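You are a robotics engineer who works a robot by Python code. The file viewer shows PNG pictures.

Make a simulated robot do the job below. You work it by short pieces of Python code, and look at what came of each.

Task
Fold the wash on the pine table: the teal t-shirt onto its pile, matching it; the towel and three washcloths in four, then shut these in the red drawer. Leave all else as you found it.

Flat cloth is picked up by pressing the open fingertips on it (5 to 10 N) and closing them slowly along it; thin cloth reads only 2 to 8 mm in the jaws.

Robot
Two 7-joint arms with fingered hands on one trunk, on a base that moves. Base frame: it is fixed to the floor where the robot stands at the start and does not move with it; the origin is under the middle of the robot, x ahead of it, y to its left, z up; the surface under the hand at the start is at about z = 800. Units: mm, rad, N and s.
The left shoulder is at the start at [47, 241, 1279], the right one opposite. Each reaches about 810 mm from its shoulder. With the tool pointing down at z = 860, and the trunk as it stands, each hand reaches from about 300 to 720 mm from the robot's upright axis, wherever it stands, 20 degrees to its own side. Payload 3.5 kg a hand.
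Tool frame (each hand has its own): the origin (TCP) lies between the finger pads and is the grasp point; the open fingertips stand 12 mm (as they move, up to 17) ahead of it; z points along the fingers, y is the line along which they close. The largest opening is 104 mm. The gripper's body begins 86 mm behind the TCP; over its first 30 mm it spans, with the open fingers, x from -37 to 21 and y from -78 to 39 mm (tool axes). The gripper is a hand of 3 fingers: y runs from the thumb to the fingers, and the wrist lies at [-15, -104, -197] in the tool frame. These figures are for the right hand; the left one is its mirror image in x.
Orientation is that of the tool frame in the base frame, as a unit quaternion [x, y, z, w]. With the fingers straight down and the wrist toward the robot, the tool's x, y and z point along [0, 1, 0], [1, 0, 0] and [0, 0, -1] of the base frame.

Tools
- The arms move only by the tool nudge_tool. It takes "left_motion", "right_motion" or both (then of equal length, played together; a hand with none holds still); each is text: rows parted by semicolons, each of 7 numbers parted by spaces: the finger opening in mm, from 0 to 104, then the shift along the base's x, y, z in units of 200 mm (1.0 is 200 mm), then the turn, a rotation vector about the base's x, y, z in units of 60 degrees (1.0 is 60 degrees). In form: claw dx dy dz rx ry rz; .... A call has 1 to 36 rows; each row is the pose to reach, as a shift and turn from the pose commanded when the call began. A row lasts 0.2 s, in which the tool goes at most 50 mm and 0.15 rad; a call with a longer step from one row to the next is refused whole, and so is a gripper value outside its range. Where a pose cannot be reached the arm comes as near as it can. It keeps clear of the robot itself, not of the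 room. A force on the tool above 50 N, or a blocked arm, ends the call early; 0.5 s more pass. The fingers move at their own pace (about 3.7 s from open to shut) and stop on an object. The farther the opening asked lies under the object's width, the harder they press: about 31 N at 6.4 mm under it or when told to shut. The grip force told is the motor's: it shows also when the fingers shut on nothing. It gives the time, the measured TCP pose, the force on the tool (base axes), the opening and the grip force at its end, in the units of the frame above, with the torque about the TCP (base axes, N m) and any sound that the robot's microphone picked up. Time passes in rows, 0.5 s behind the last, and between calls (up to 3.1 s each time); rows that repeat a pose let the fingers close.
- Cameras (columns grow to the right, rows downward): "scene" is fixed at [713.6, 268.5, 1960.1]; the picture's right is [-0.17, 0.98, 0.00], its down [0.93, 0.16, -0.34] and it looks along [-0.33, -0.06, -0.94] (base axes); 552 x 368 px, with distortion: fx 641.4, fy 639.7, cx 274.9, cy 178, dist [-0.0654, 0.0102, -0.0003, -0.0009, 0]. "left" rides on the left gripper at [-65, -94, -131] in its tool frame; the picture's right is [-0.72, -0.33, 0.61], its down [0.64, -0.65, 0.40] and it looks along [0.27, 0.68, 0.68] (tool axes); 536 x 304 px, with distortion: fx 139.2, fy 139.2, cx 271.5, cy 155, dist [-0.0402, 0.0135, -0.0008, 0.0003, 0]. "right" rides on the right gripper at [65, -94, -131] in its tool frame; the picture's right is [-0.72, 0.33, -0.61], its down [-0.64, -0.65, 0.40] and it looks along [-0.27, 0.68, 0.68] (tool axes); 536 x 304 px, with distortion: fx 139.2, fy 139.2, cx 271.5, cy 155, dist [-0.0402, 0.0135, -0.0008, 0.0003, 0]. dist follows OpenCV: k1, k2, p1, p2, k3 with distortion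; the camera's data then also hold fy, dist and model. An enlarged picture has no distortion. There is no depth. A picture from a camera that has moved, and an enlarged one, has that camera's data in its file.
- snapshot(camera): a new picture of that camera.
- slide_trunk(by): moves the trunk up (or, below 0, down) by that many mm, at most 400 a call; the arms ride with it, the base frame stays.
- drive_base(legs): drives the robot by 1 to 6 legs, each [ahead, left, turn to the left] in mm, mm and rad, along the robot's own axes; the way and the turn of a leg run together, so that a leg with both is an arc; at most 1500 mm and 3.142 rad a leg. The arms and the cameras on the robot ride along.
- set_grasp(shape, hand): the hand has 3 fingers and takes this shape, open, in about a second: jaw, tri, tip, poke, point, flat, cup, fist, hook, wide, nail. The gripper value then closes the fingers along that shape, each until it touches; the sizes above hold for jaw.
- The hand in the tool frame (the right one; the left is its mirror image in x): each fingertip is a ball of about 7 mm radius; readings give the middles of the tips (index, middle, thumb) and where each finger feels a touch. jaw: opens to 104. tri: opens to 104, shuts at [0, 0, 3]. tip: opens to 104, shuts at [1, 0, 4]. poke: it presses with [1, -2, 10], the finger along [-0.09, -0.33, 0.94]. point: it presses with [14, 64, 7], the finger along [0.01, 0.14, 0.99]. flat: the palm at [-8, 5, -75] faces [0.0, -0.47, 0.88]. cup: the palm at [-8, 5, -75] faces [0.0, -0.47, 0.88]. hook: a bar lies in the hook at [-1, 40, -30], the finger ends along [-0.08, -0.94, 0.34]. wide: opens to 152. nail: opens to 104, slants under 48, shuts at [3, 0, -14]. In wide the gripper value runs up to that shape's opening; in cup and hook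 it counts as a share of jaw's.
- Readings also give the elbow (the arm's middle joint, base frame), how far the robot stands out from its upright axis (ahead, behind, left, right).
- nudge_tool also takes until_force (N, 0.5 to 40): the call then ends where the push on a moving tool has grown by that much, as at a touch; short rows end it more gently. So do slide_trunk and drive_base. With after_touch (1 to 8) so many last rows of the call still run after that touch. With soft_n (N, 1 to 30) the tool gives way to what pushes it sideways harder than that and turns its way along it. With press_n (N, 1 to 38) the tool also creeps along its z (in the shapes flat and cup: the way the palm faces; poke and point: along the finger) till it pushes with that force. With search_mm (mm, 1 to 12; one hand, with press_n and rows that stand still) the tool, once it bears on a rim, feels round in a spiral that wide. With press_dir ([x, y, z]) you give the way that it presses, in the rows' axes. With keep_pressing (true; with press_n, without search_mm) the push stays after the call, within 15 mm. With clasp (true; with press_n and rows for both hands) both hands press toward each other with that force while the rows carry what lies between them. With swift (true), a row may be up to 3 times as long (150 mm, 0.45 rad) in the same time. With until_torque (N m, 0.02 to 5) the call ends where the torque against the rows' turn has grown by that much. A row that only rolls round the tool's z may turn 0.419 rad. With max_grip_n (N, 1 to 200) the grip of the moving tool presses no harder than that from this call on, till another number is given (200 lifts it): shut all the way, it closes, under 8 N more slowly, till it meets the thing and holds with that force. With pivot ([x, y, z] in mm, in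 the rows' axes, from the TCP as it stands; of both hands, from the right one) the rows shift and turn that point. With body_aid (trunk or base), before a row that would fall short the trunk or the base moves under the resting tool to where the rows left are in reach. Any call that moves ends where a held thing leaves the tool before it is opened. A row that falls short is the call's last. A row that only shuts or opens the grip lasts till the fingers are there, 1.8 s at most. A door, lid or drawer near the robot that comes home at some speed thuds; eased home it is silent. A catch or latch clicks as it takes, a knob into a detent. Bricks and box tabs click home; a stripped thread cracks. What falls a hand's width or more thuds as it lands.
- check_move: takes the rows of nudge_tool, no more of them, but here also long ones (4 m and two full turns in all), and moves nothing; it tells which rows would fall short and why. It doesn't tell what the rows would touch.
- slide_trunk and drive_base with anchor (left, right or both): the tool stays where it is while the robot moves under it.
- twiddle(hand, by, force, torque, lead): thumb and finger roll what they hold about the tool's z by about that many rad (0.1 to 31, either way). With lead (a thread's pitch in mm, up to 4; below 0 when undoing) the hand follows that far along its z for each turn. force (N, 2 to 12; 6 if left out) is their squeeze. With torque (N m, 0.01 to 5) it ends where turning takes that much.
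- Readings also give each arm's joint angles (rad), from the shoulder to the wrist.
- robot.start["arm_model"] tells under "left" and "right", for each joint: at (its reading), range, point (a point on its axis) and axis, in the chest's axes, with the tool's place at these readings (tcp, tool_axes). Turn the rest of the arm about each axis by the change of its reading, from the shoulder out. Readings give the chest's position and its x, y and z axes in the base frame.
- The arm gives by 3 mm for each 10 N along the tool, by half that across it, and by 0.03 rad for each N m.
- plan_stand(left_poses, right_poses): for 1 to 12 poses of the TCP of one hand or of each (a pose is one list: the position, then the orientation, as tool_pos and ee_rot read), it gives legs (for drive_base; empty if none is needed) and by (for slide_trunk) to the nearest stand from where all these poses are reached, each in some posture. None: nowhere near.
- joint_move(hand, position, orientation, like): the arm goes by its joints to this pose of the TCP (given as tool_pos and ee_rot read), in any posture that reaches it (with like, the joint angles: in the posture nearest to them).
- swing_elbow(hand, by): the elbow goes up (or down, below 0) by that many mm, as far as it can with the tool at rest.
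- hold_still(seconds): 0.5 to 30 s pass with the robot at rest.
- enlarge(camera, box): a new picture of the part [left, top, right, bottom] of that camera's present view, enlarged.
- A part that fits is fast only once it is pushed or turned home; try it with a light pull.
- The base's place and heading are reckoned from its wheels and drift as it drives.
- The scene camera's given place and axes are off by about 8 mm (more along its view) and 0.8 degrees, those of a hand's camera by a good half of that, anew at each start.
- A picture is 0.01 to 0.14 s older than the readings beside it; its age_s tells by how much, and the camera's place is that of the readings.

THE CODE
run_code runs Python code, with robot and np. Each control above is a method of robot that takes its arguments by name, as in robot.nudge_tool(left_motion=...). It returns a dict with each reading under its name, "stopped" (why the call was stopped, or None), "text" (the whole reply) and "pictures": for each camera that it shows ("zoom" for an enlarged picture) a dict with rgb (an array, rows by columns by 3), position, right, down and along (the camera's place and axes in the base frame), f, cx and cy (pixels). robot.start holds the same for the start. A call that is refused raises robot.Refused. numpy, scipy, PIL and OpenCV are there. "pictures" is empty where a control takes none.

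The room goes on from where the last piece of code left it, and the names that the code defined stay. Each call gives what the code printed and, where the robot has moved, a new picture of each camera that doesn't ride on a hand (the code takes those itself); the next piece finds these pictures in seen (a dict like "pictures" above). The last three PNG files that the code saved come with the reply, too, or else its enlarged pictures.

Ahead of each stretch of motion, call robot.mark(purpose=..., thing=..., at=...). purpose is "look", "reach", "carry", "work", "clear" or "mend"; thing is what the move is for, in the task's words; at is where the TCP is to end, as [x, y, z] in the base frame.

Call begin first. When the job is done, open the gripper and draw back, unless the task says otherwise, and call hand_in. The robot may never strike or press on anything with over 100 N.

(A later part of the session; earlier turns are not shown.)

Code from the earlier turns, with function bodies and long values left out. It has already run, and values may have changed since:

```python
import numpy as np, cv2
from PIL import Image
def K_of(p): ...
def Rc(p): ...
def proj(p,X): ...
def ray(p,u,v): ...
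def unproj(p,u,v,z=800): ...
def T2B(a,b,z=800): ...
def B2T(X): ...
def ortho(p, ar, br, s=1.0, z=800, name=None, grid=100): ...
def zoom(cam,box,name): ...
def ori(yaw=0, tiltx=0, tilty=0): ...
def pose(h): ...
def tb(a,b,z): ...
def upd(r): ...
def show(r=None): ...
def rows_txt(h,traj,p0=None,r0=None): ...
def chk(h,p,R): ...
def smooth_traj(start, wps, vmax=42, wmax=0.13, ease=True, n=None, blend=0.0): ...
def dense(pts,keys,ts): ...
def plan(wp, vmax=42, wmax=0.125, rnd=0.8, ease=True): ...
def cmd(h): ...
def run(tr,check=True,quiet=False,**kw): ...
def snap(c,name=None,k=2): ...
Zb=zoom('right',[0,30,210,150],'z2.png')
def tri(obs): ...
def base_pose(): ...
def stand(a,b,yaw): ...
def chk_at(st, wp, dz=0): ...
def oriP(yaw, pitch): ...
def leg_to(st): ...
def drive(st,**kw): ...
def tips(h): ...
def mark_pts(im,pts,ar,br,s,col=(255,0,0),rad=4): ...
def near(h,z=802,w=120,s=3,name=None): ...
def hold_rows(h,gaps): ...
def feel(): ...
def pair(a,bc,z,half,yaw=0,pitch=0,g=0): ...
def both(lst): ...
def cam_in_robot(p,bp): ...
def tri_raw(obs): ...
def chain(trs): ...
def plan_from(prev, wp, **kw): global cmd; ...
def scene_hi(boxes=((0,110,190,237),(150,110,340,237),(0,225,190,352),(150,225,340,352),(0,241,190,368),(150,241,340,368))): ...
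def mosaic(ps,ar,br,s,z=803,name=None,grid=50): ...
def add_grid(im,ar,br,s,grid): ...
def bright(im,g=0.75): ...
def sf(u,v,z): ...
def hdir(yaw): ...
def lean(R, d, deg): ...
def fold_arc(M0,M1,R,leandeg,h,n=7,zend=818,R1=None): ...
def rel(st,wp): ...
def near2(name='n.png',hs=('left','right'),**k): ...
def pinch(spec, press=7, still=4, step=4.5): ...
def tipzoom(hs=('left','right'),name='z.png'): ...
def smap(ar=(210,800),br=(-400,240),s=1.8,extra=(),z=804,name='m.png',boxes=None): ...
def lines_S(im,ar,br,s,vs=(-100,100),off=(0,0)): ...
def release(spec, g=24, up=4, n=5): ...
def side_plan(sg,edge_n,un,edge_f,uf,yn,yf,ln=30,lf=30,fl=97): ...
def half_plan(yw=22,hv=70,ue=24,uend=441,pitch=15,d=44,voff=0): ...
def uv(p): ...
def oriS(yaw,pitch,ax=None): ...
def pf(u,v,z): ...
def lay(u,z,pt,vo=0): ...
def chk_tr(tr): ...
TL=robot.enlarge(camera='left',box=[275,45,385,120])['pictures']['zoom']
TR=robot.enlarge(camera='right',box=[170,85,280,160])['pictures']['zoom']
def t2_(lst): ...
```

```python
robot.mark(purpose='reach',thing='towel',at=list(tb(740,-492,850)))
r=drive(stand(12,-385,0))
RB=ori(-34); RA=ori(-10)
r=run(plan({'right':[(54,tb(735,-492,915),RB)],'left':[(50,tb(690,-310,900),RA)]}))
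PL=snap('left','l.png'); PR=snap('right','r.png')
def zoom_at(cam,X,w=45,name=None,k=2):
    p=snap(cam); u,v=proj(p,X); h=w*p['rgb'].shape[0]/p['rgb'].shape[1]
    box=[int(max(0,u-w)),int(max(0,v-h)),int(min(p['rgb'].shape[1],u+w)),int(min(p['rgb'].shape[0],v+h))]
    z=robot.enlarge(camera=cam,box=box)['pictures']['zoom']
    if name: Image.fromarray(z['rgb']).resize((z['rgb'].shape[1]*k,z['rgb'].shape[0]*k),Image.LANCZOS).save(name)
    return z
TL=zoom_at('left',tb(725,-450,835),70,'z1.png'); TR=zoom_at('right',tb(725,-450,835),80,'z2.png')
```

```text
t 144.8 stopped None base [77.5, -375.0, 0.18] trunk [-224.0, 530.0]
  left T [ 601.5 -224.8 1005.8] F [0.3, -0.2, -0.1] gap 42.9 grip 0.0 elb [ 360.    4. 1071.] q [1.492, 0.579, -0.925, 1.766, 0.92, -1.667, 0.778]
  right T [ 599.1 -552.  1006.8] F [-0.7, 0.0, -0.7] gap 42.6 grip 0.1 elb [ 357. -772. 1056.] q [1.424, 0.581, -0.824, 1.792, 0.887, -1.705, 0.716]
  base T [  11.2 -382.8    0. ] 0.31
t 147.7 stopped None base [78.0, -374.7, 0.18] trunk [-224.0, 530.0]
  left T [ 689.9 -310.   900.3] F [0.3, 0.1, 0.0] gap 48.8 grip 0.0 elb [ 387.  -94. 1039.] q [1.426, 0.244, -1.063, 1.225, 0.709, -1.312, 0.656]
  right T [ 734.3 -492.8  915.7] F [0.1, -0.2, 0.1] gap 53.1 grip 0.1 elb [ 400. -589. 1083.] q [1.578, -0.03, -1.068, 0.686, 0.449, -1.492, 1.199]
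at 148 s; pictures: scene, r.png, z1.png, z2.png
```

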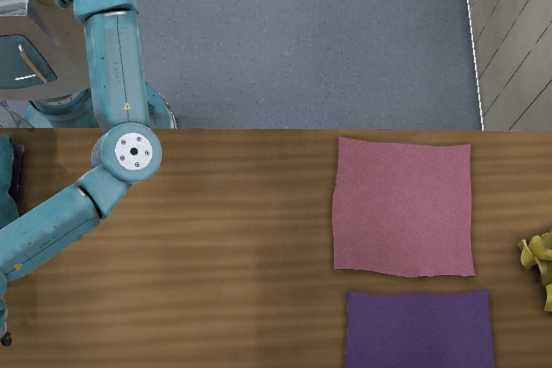

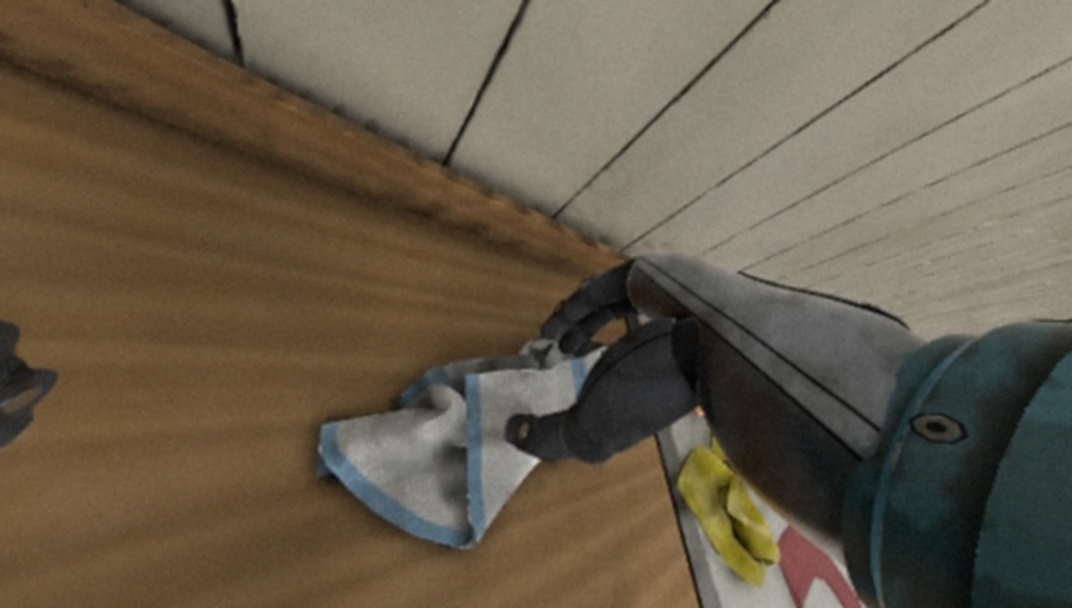

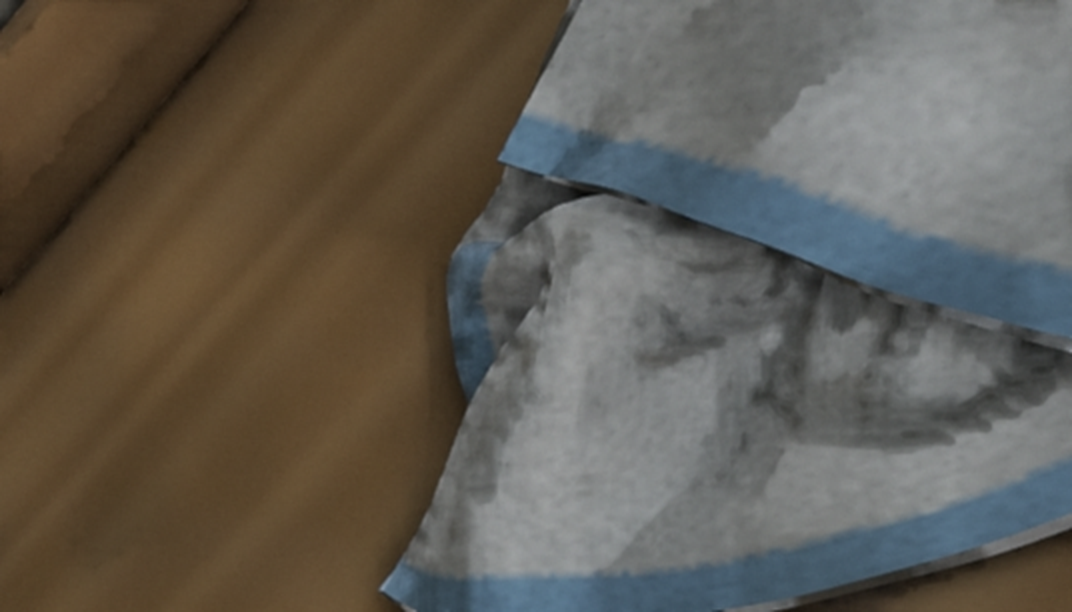

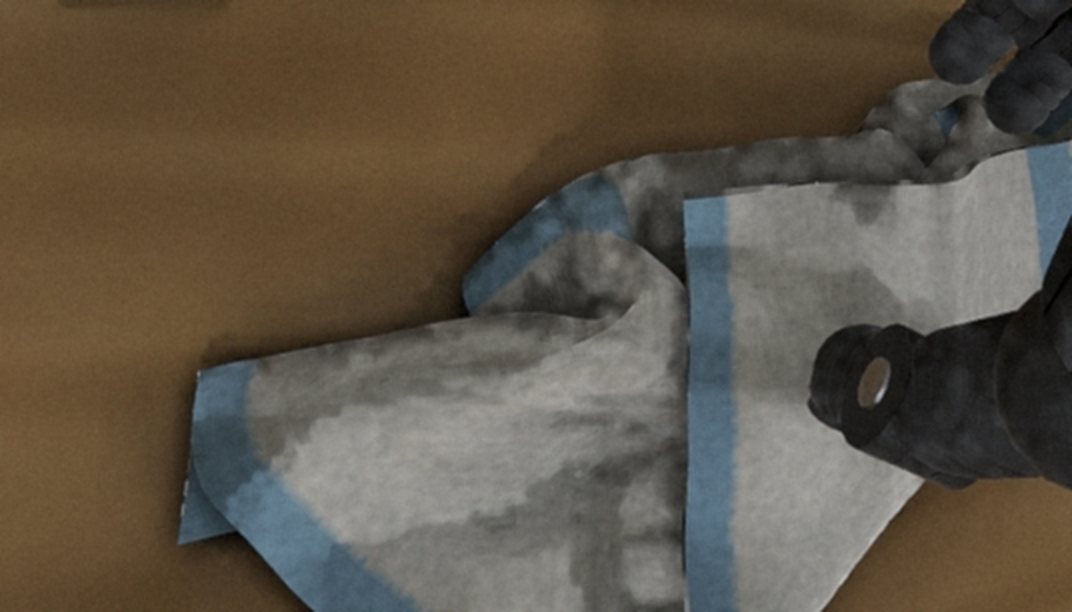

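```python
print('B',t2_([(TL,498,158),(TR,684,199)]))
print('A',t2_([(TL,381,590),(TR,198,370)]))
print('B band',t2_([(TL,523,113),(TR,725,196)]))
print('bump',t2_([(TL,600,195),(TR,680,280)]))
print("A'",B2T(unproj(TR,89,272,802)))
Image.fromarray(bright(np.hstack([ortho(TR,(660,820),(-560,-360),3.5,z=z,grid=20) for z in(812,848)]))).save('n.png')
```

```text
B (array([ 743. , -470.2,  855.9]), [2.1, 2.1])
A (array([ 719.4, -390.7,  812.2]), [2.3, 2.3])
B band (array([ 742.9, -478.4,  859.5]), [2.0, 2.0])
bump (array([ 727.7, -476. ,  841.9]), [1.3, 1.3])
A' [ 689.3538746  -395.17450018  802.        ]
at 148 s; pictures: n.png
```

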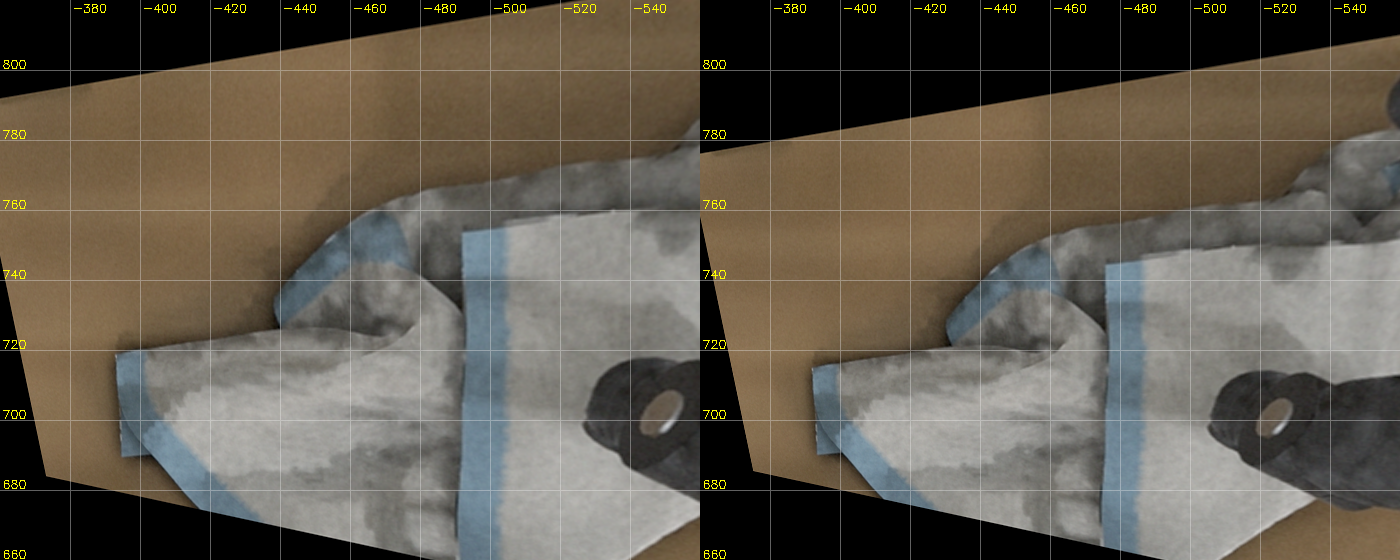

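```python
RB=ori(-5)
r=run(plan({'right':[(40,tb(741,-486,885),RB),(40,tb(741,-486,853),RB)]},vmax=25))
z0=zoom_at('right',pose('right')[0],55,'z0.png')
p,R=pose('right'); n=9
tr={'right':[(40*(1-k/n),p-hdir(-5)*16*k/n,R) for k in range(1,n+1)]+[(0,p-hdir(-5)*16,R)]*3}
r=run(tr)
z1=zoom_at('right',pose('right')[0],55,'z1.png'); z2=zoom_at('left',pose('right')[0],55,'z2.png')
```

```text
t 149.4 stopped None base [78.0, -374.7, 0.18] trunk [-224.0, 530.0]
  left T [ 690.  -309.8  900.4] F [0.1, 0.0, 0.4] gap 48.8 grip 0.0 elb [ 387.  -94. 1039.] q [1.426, 0.244, -1.063, 1.225, 0.709, -1.312, 0.656]
  right T [ 740.7 -485.8  852.7] F [-0.4, 0.6, 1.0] gap 38.6 grip 0.0 elb [ 392. -630. 1038.] q [1.426, 0.105, -1.044, 0.824, 0.565, -1.175, 0.747]
t 152.3 stopped None base [78.0, -374.7, 0.18] trunk [-224.0, 530.0]
  left T [ 690.  -309.8  900.4] F [0.1, -0.1, 0.3] gap 48.8 grip 0.1 elb [ 387.  -94. 1039.] q [1.426, 0.244, -1.063, 1.225, 0.709, -1.312, 0.656]
  right T [ 725.4 -484.5  852.5] F [0.4, 0.8, 0.1] gap 3.3 grip 31.2 elb [ 388. -645. 1028.] q [1.388, 0.155, -1.047, 0.967, 0.546, -1.239, 0.803]
at 152 s; pictures: scene, z0.png, z1.png, z2.png
```

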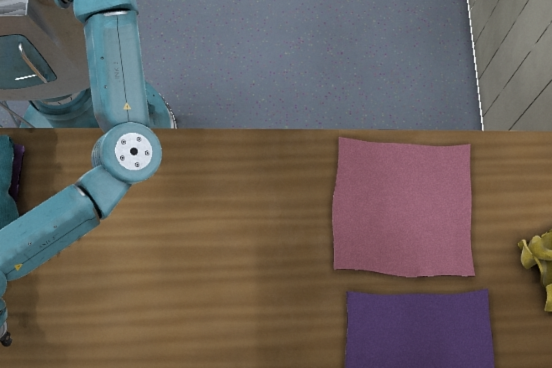

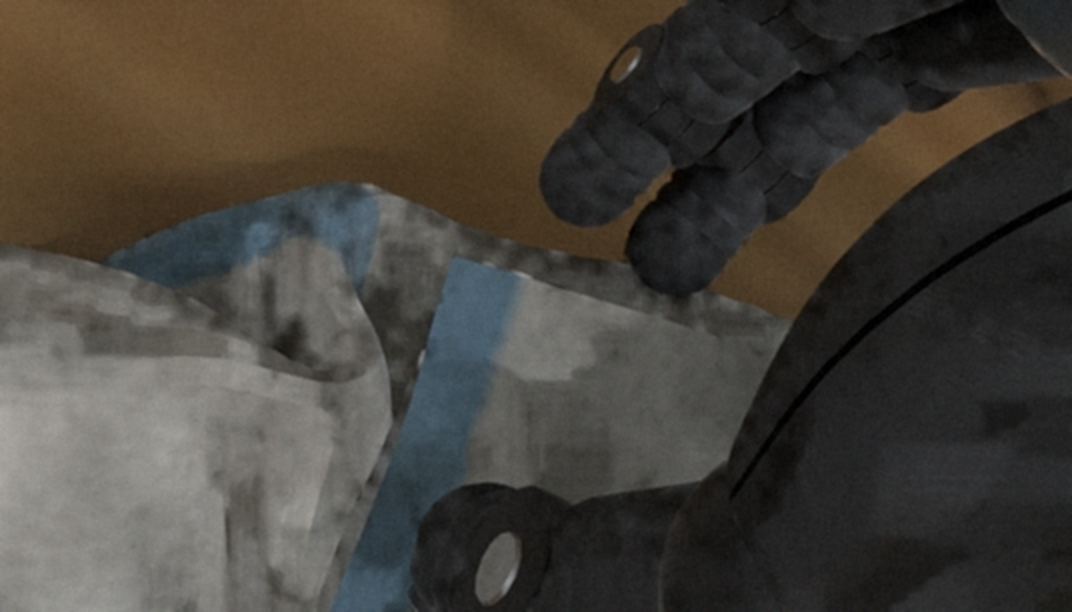

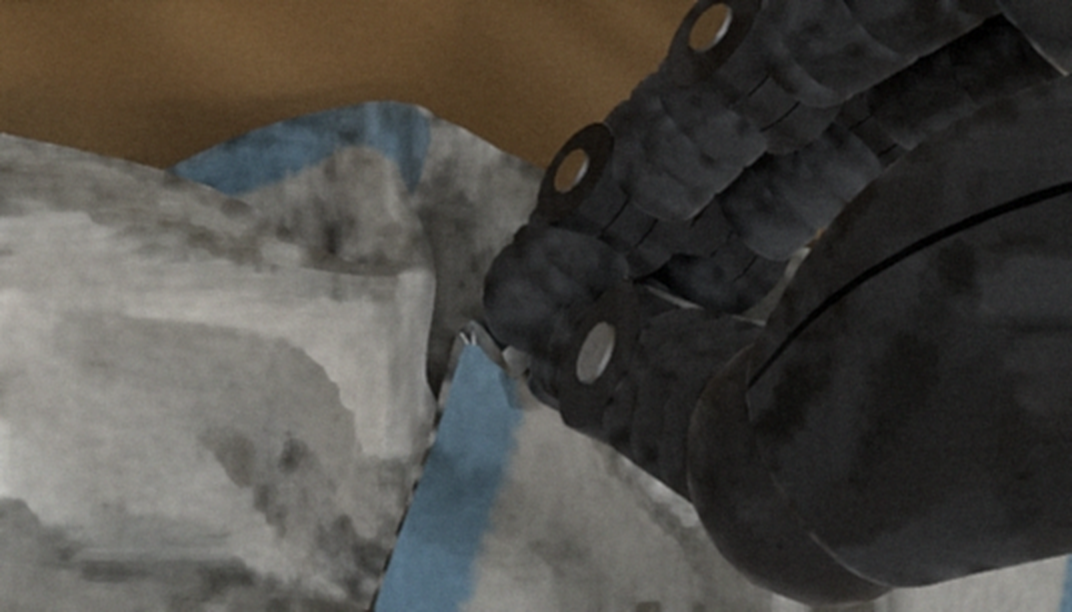

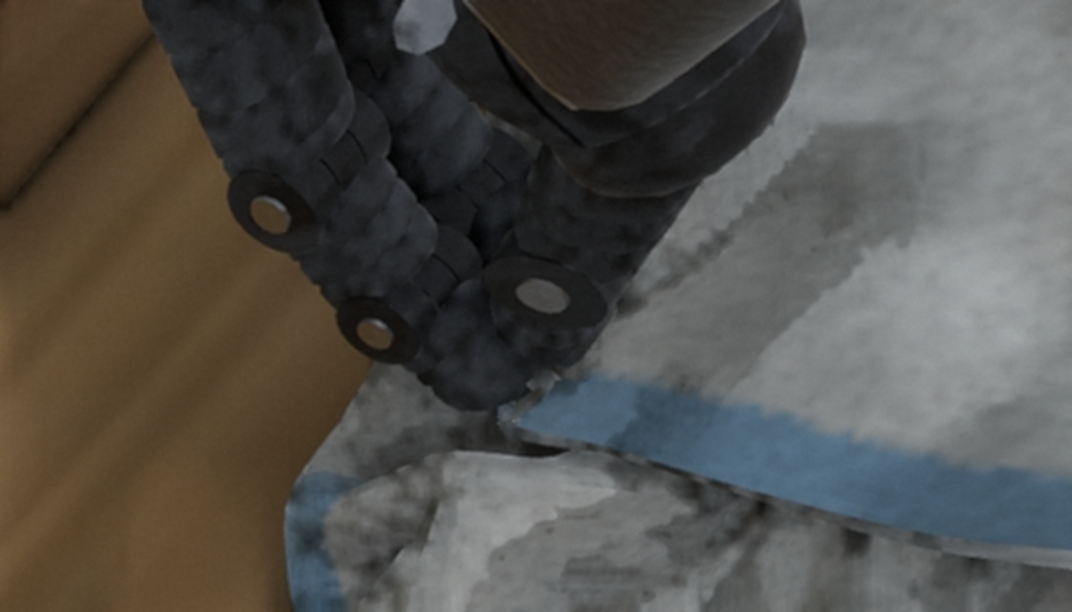

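```python
robot.mark(purpose='work',thing='towel',at=list(tb(690,-580,925)))
r=run(plan({'right':[(0,tb(720,-495,890),RB),(0,tb(690,-575,925),ori(8))],'left':[(50,tb(695,-325,890),RA),(50,tb(700,-385,865),RA)]},vmax=20))
PL=snap('left','l.png'); PR=snap('right','r.png'); near2(hs=('left',),z=806)
```

```text
t 154.4 stopped None base [78.0, -374.7, 0.18] trunk [-224.0, 530.0]
  left T [ 699.6 -385.4  865.4] F [0.2, 0.4, 0.1] gap 48.8 grip 0.0 elb [ 390. -168. 1038.] q [1.426, 0.0, -1.101, 0.932, 0.625, -1.194, 0.682]
  right T [ 690.1 -574.6  924.9] F [0.2, 0.8, 0.2] gap 2.3 grip 30.9 elb [ 363. -750. 1041.] q [1.389, 0.513, -0.939, 1.37, 0.812, -1.34, 0.522]
at 155 s; pictures: scene, l.png, r.png, n.png
```

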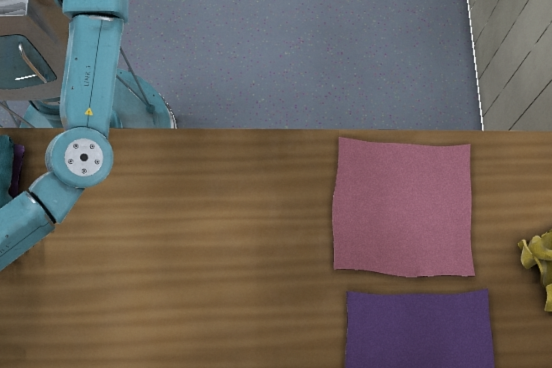

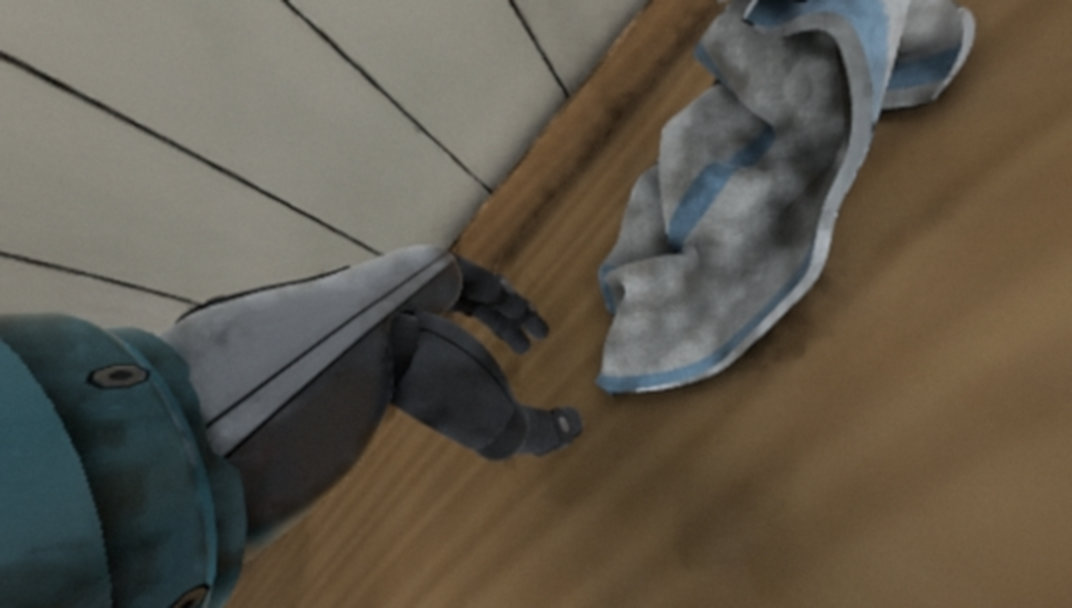

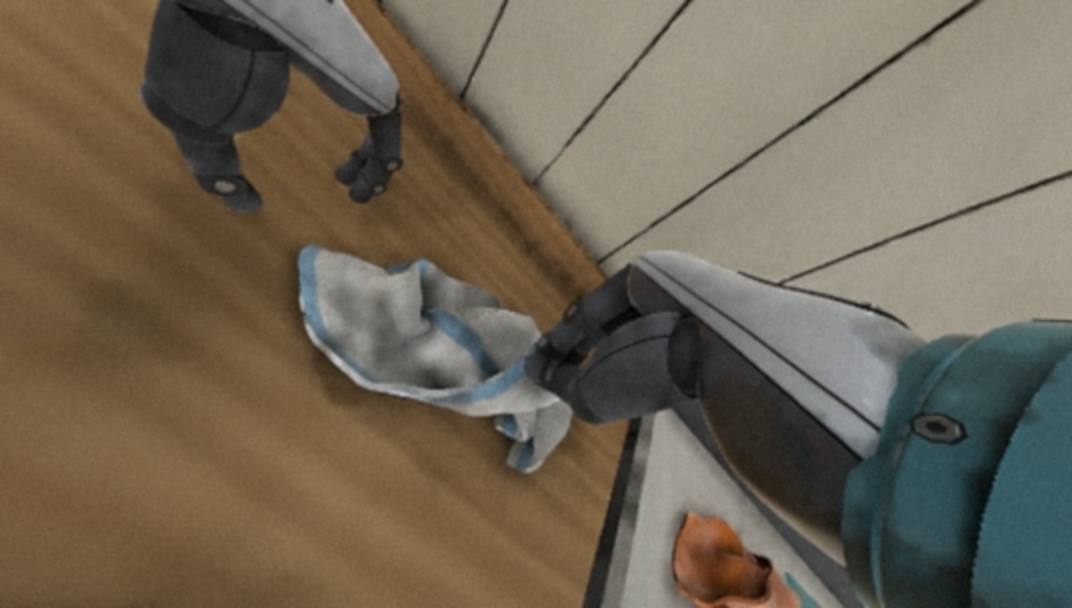

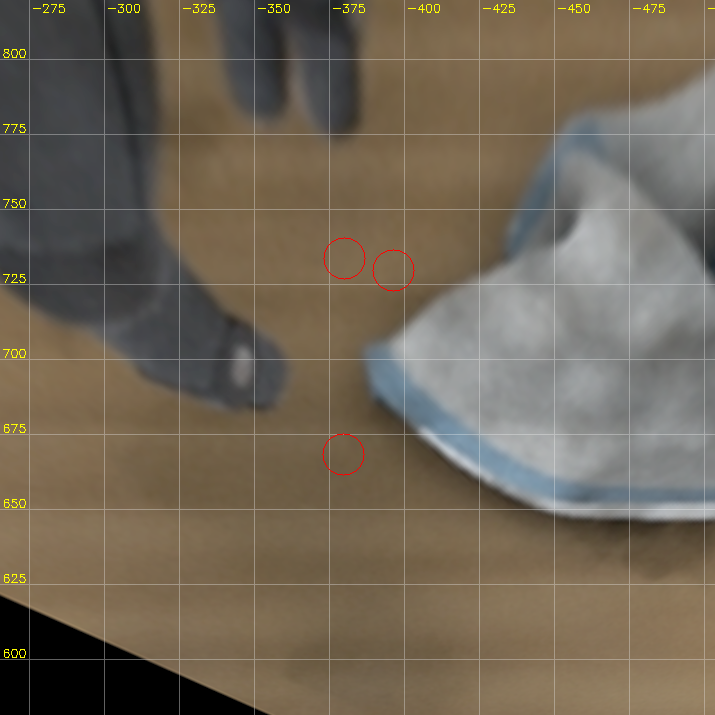

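```python
robot.mark(purpose='reach',thing='towel',at=list(tb(697,-409,813)))
r=run(plan({'left':[(48,tb(698,-409,838),ori(-5)),(48,tb(698,-409,818),ori(-5))]},vmax=25))
r=pinch({'left':(48,[0,0,0])},press=6)
tipzoom()
```

```text
t 155.9 stopped None base [77.9, -374.7, 0.18] trunk [-224.0, 530.0]
  left T [ 698.4 -409.   817.9] F [0.2, -0.1, 0.2] gap 48.8 grip 0.1 elb [ 387. -201. 1043.] q [1.463, -0.105, -1.347, 0.735, 0.702, -1.052, 0.866]
  right T [ 690.2 -574.5  925. ] F [-0.5, 0.7, 0.0] gap 2.3 grip 30.9 elb [ 364. -751. 1041.] q [1.391, 0.513, -0.939, 1.37, 0.812, -1.342, 0.524]
t 162.5 stopped None base [78.0, -374.7, 0.18] trunk [-224.0, 530.0]
  left T [ 698.6 -409.7  810.2] F [0.5, 0.0, 6.0] gap 6.9 grip 31.5 elb [ 384. -204. 1039.] q [1.449, -0.112, -1.346, 0.716, 0.689, -1.03, 0.864]
  right T [ 689.4 -574.3  925.4] F [-0.3, 0.1, 0.1] gap 2.3 grip 30.8 elb [ 364. -751. 1041.] q [1.391, 0.513, -0.939, 1.372, 0.812, -1.344, 0.525]
    left [[-5.8, 8.7, 3.9], [10.9, 8.0, 2.2], [-1.3, -4.2, 0.1]] [-0.08, -0.03, 0.0]
at 162 s; pictures: scene, z.png
```

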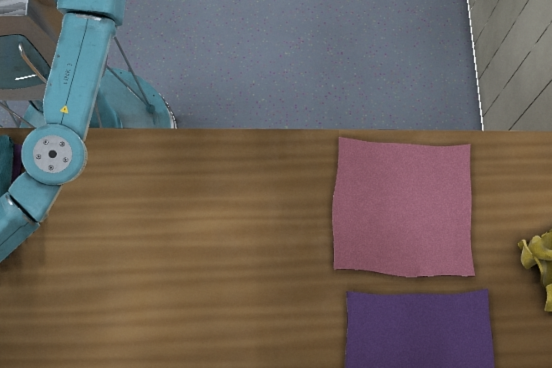

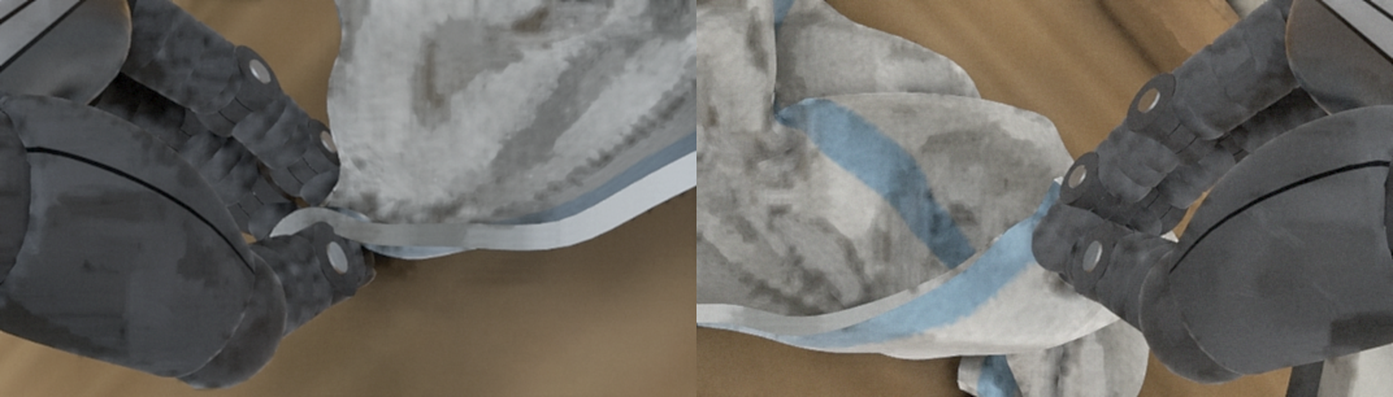

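```python
robot.mark(purpose='carry',thing='towel',at=list(tb(660,-330,1250)))
wp={'left':[(0,tb(690,-385,930),ori(-5)),(0,tb(670,-345,1080),ori(-5)),(0,tb(650,-300,1240),ori(-5))],'right':[(0,tb(688,-580,960),ori(6)),(0,tb(670,-545,1080),ori(5)),(0,tb(650,-502,1240),ori(5))]}
r=run(plan(wp,vmax=30))
PL=snap('left','l.png'); PR=snap('right','r.png')
```

```text
t 166.1 stopped None base [78.0, -374.7, 0.18] trunk [-224.0, 530.0]
  left T [ 649.8 -299.  1236.5] F [0.2, -0.4, -0.9] gap 5.3 grip 30.9 elb [ 370. -138. 1267.] q [2.208, 0.098, -1.126, 0.785, 1.168, -1.688, 0.543]
  right T [ 650.7 -502.8 1239.1] F [-0.4, 0.6, -0.4] gap 2.3 grip 31.0 elb [ 377. -647. 1250.] q [2.133, 0.155, -0.935, 0.853, 1.009, -1.775, 0.471]
at 167 s; pictures: scene, l.png, r.png
```

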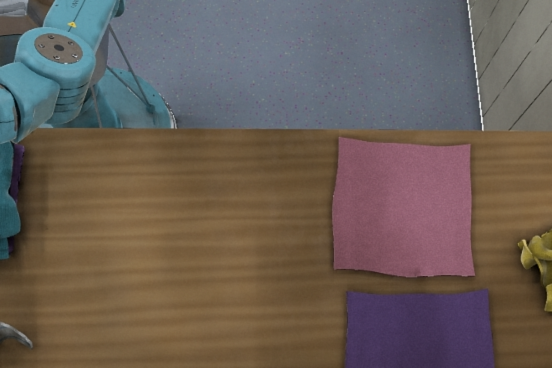

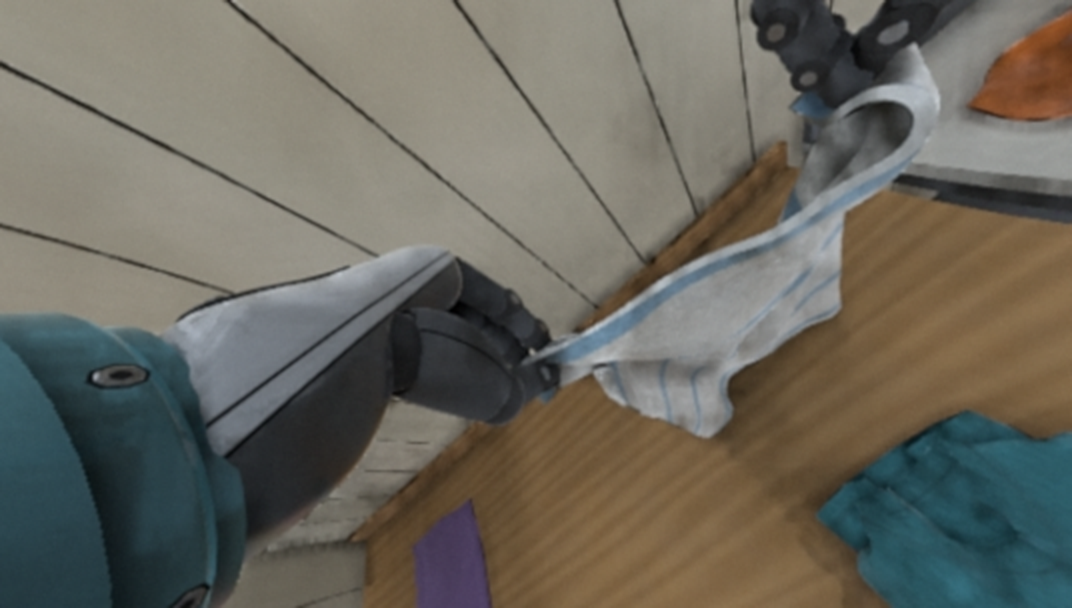

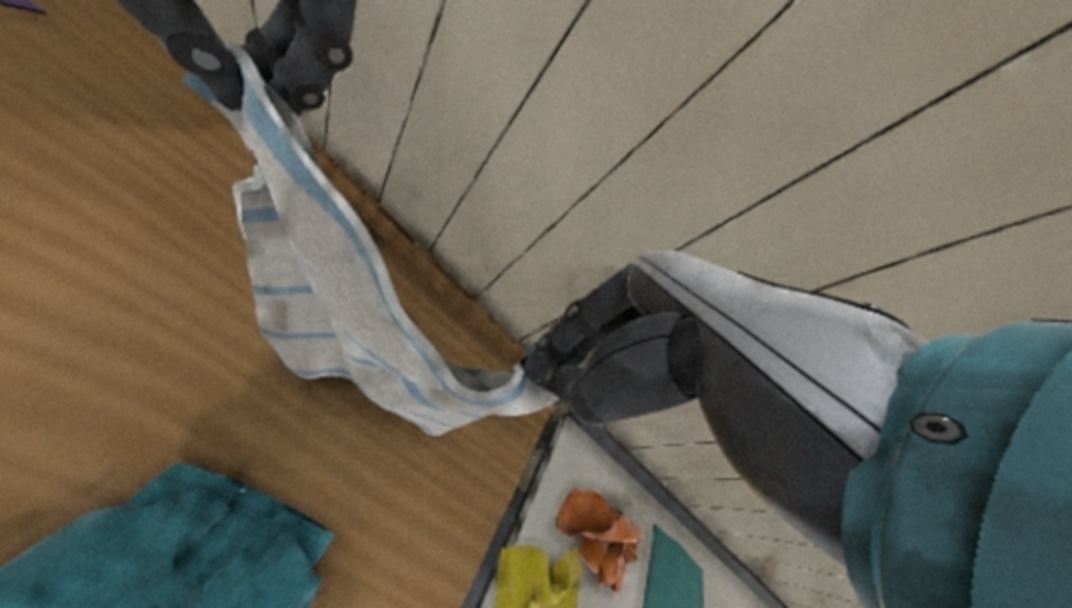

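```python
l1=[-40.,270.,0.]; l2=[-186.,73.,0.]
r=upd(robot.drive_base(legs=[l1,l2])); show(r); print(B2T(base_pose()[0]))
def tp(a,z,half=116,bc=-45,pt=0): return (0,tb(a,bc+half,z),oriS(-5,pt,0)),(0,tb(a,bc-half,z),oriS(5,pt,0))
r=run(plan(both([tp(300,1262,112),tp(200,1255),tp(190,1150)]),vmax=30))
PL=snap('left','l.png'); PR=snap('right','r.png'); PS=snap('scene','s.png')
```

```text
t 174.2 stopped None base [-205.3, -79.0, 0.181] trunk [-225.0, 529.0]
  left T [ 421.1   41.9 1236.8] F [0.4, -0.1, -0.5] gap 5.3 grip 31.2 elb [ 142.  203. 1267.] q [2.208, 0.098, -1.126, 0.787, 1.168, -1.686, 0.545]
  right T [ 421.2 -161.7 1239.7] F [-0.2, 0.2, 0.0] gap 2.3 grip 31.0 elb [ 149. -306. 1250.] q [2.133, 0.157, -0.934, 0.855, 1.009, -1.775, 0.473]
[-215.89923773  -42.14984161    0.        ]
t 178.5 stopped None base [-205.7, -78.9, 0.181] trunk [-225.0, 529.0]
  left T [ 190.7   70.9 1149.7] F [0.2, -0.7, 0.0] gap 5.3 grip 31.2 elb [  74.  366. 1281.] q [2.402, 0.675, -1.388, 2.155, 1.669, -1.672, 1.415]
  right T [ 190.8 -160.9 1150.4] F [-0.5, 0.5, -0.4] gap 2.3 grip 30.8 elb [  69. -455. 1278.] q [2.405, 0.705, -1.389, 2.162, 1.674, -1.669, 1.395]
at 180 s; pictures: scene, l.png, r.png, s.png
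```

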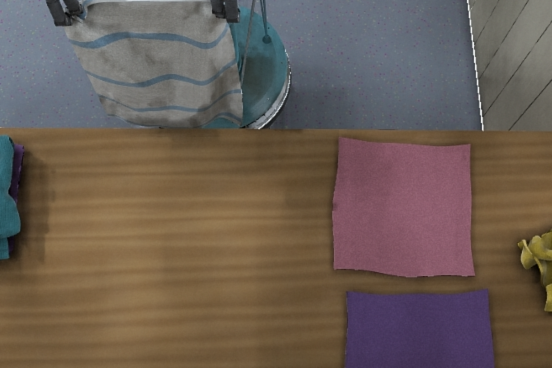

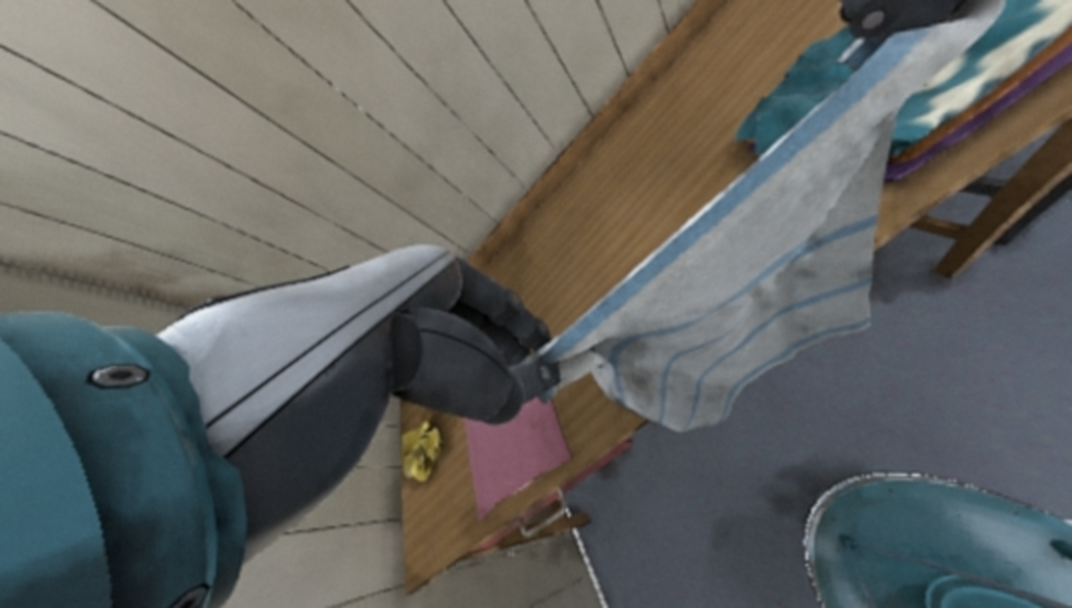

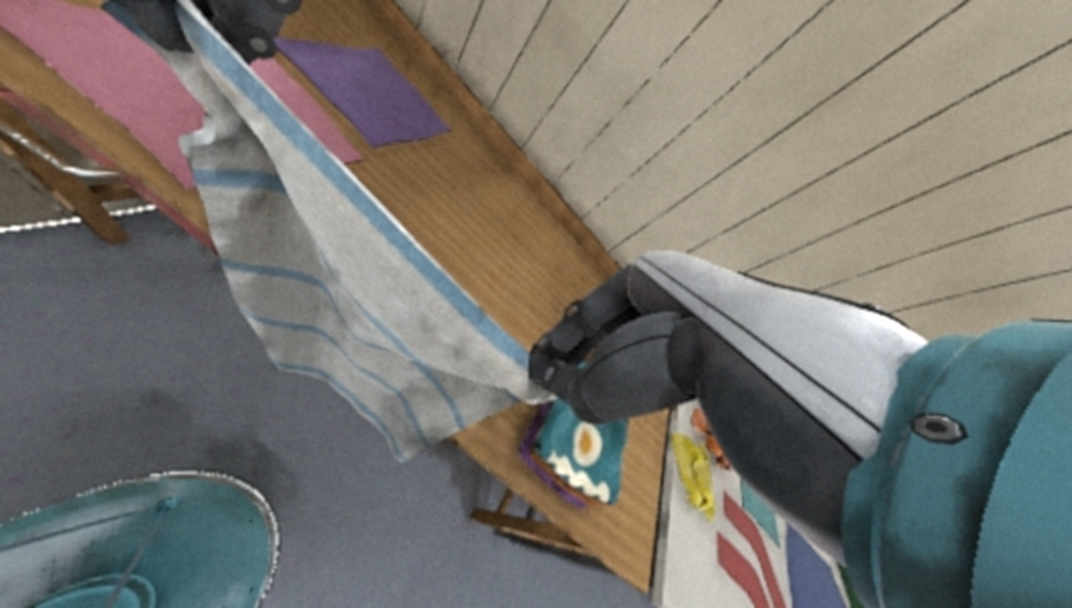

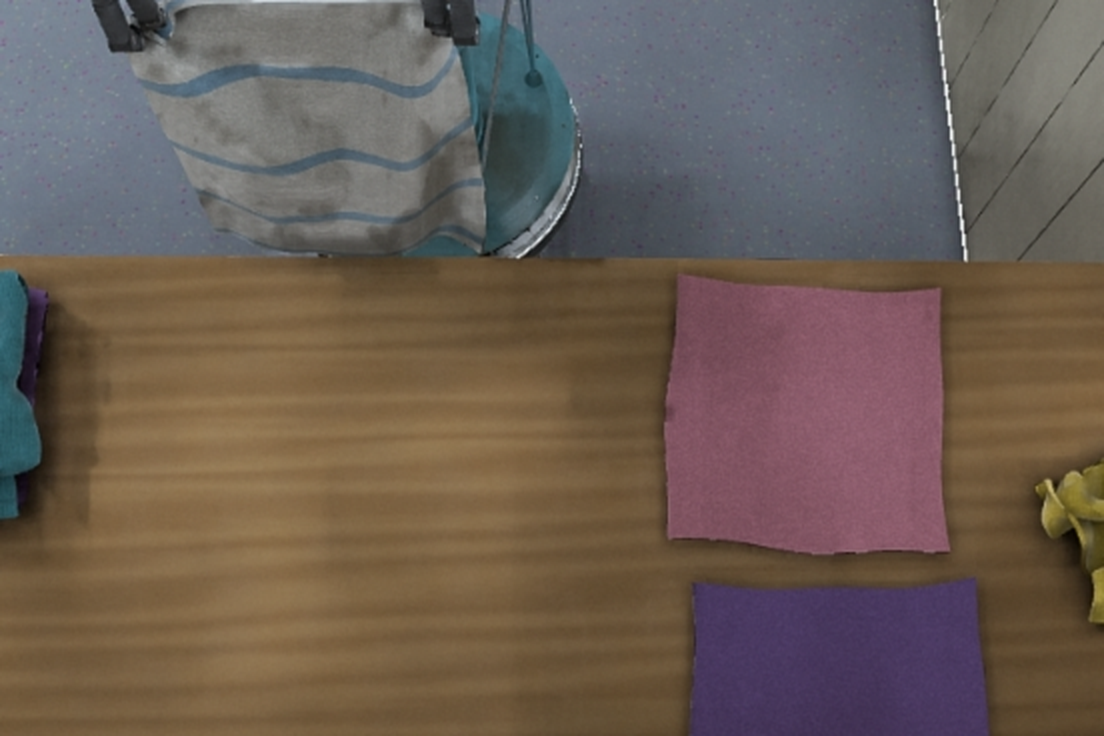

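```python
robot.mark(purpose='work',thing='towel',at=list(tb(690,71,850)))
r=run(plan(both([tp(200,1010,115),tp(300,965,115),tp(410,890,115),tp(520,850,115)]),vmax=28))
PS=snap('scene','s0.png')
r=drive(stand(-50,-42,0))
PS=snap('scene'); PL=snap('left','l.png'); PR=snap('right')
im=smap(br=(-280,200),extra=[PL,PR],s=1.8)
```

```text
t 184.5 stopped None base [-205.8, -78.9, 0.181] trunk [-225.0, 529.0]
  left T [519.4  69.3 850.1] F [-0.3, -0.6, 0.0] gap 5.3 grip 31.2 elb [ 173.  222. 1095.] q [1.672, 0.169, -1.71, 0.752, 1.236, -0.85, 0.672]
  right T [ 519.9 -159.9  849.9] F [-1.6, 0.9, 0.1] gap 2.3 grip 30.9 elb [ 172. -312. 1094.] q [1.67, 0.192, -1.703, 0.771, 1.225, -0.848, 0.67]
t 187.2 stopped None base [-42.7, -49.0, 0.172] trunk [-225.0, 529.0]
  left T [688.5  65.6 849.5] F [0.4, -1.1, -0.4] gap 5.3 grip 31.6 elb [ 343.  221. 1094.] q [1.672, 0.173, -1.712, 0.757, 1.232, -0.848, 0.679]
  right T [ 687.9 -164.   849.2] F [-0.4, 0.7, 0.1] gap 2.3 grip 31.2 elb [ 340. -315. 1094.] q [1.67, 0.195, -1.705, 0.777, 1.222, -0.846, 0.677]
  base T [-50.6 -40.8   0. ] -0.15
at 187 s; pictures: scene, s0.png, l.png, m.png
```

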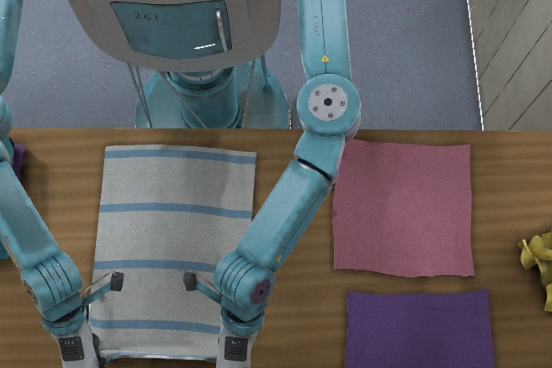

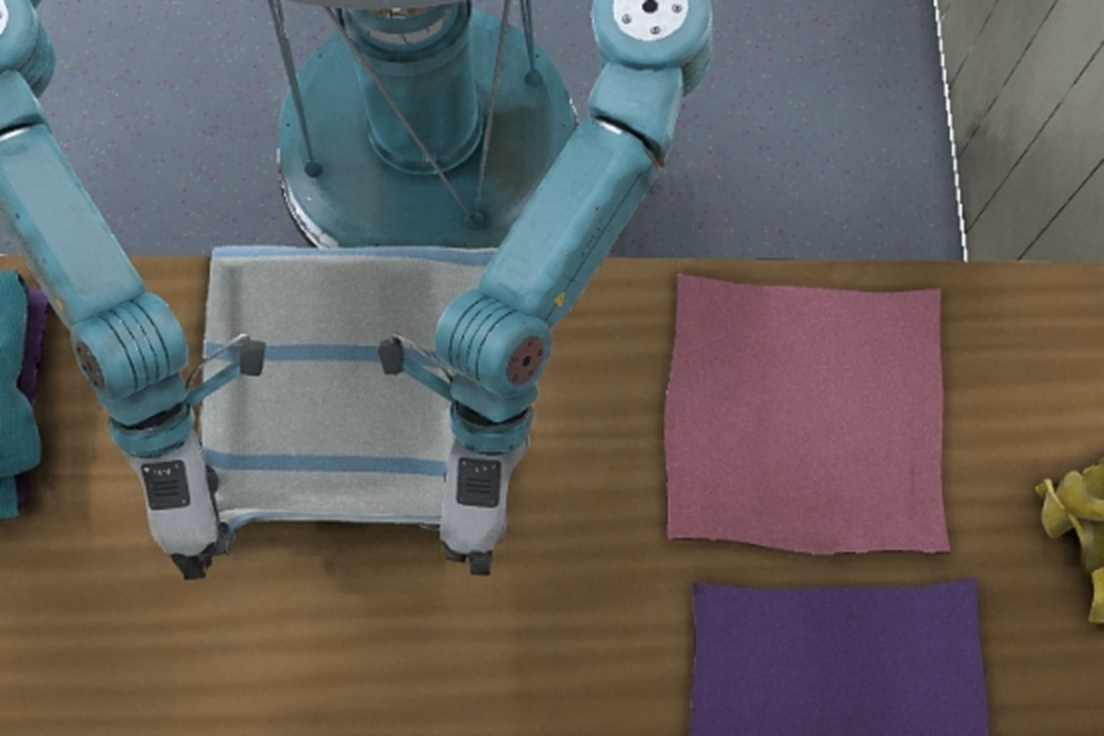

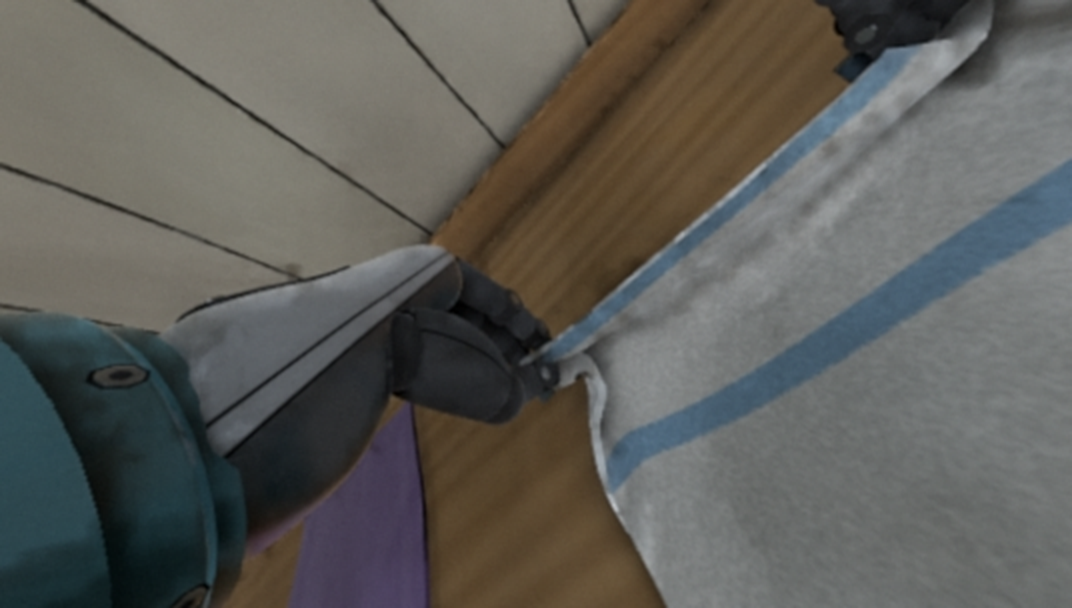

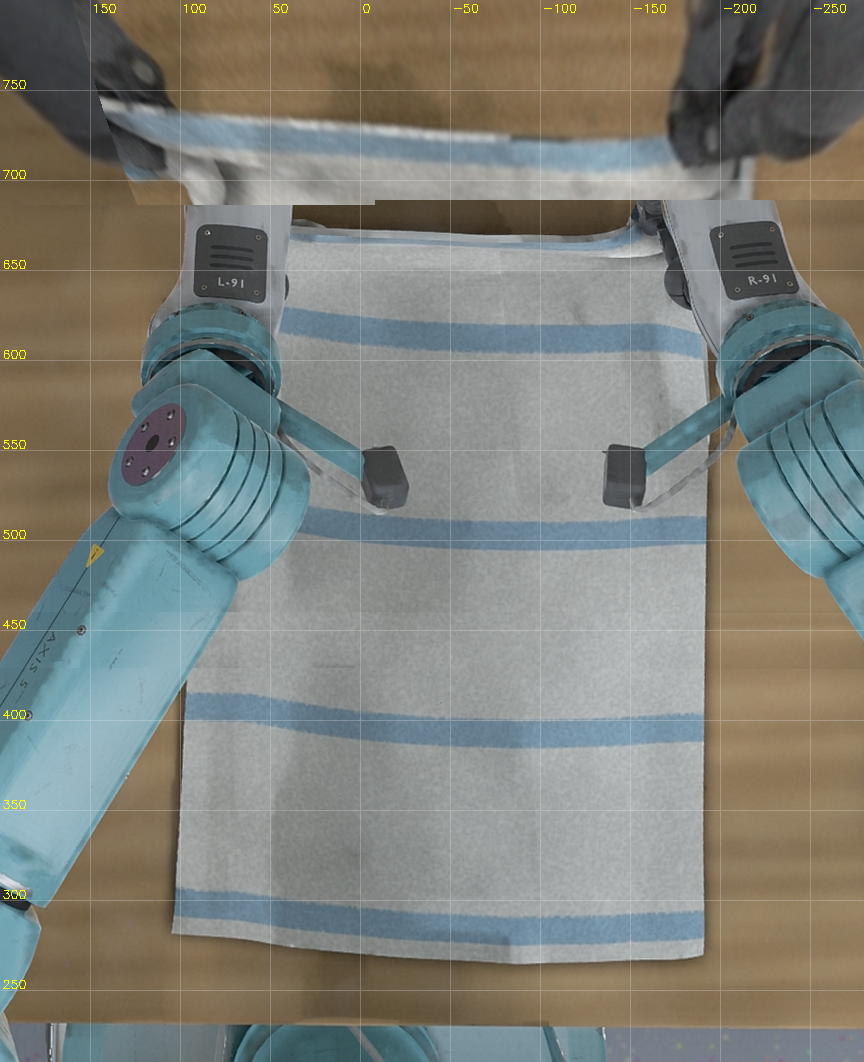

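```python
robot.mark(purpose='work',thing='towel',at=list(tb(296,60,820)))
r=run(plan(both([tp(660,915,115,-51),tp(610,970,115,-52),tp(545,995,115,-54)]),vmax=28))
r=drive(stand(-160,-44,0))
def tp2(al,ar,z,pt,bl=60,br=-170): return (0,tb(al,bl,z),oriS(-5,pt,0)),(0,tb(ar,br,z),oriS(5,pt,0))
r=run(plan(both([tp2(380,372,945,8),tp2(335,325,890,15),tp2(318,306,850,18)]),vmax=24))
near2(z=803,w=120); im=smap(br=(-280,200),s=1.8)
```

```text
t 190.1 stopped None base [-42.2, -48.9, 0.172] trunk [-225.0, 529.0]
  left T [545.2  60.9 995.6] F [0.3, -0.6, -0.2] gap 5.3 grip 31.1 elb [ 307.  331. 1191.] q [2.014, 0.552, -1.682, 1.73, 1.19, -1.271, 1.183]
  right T [ 544.1 -168.5  994.9] F [-0.3, 1.6, -0.2] gap 2.3 grip 30.9 elb [ 297. -433. 1183.] q [1.991, 0.609, -1.653, 1.749, 1.189, -1.271, 1.124]
t 191.8 stopped None base [-149.4, -73.7, 0.172] trunk [-225.0, 529.0]
  left T [434.5  60.1 994.8] F [-0.2, -0.5, 0.2] gap 5.3 grip 31.0 elb [ 195.  329. 1190.] q [2.014, 0.552, -1.682, 1.73, 1.189, -1.269, 1.182]
  right T [ 434.2 -169.7  994.9] F [-0.4, 0.9, 0.0] gap 2.3 grip 31.0 elb [ 188. -435. 1183.] q [1.991, 0.609, -1.653, 1.749, 1.189, -1.271, 1.124]
  base T [-159.9  -46.6    0. ] -0.15
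t 195.3 stopped None base [-149.8, -73.7, 0.172] trunk [-225.0, 529.0]
  left T [317.1  59.6 850.5] F [0.2, 0.5, -0.5] gap 5.0 grip 31.6 elb [ 189.  348. 1092.] q [1.674, 0.62, -1.983, 2.337, 0.236, -1.534, 1.85]
  right T [ 305.9 -170.5  850.3] F [-0.3, 0.9, 0.3] gap 2.3 grip 30.7 elb [ 172. -462. 1086.] q [1.644, 0.71, -1.97, 2.398, 0.197, -1.529, 1.813]
at 195 s; pictures: scene, n.png, m.png
```

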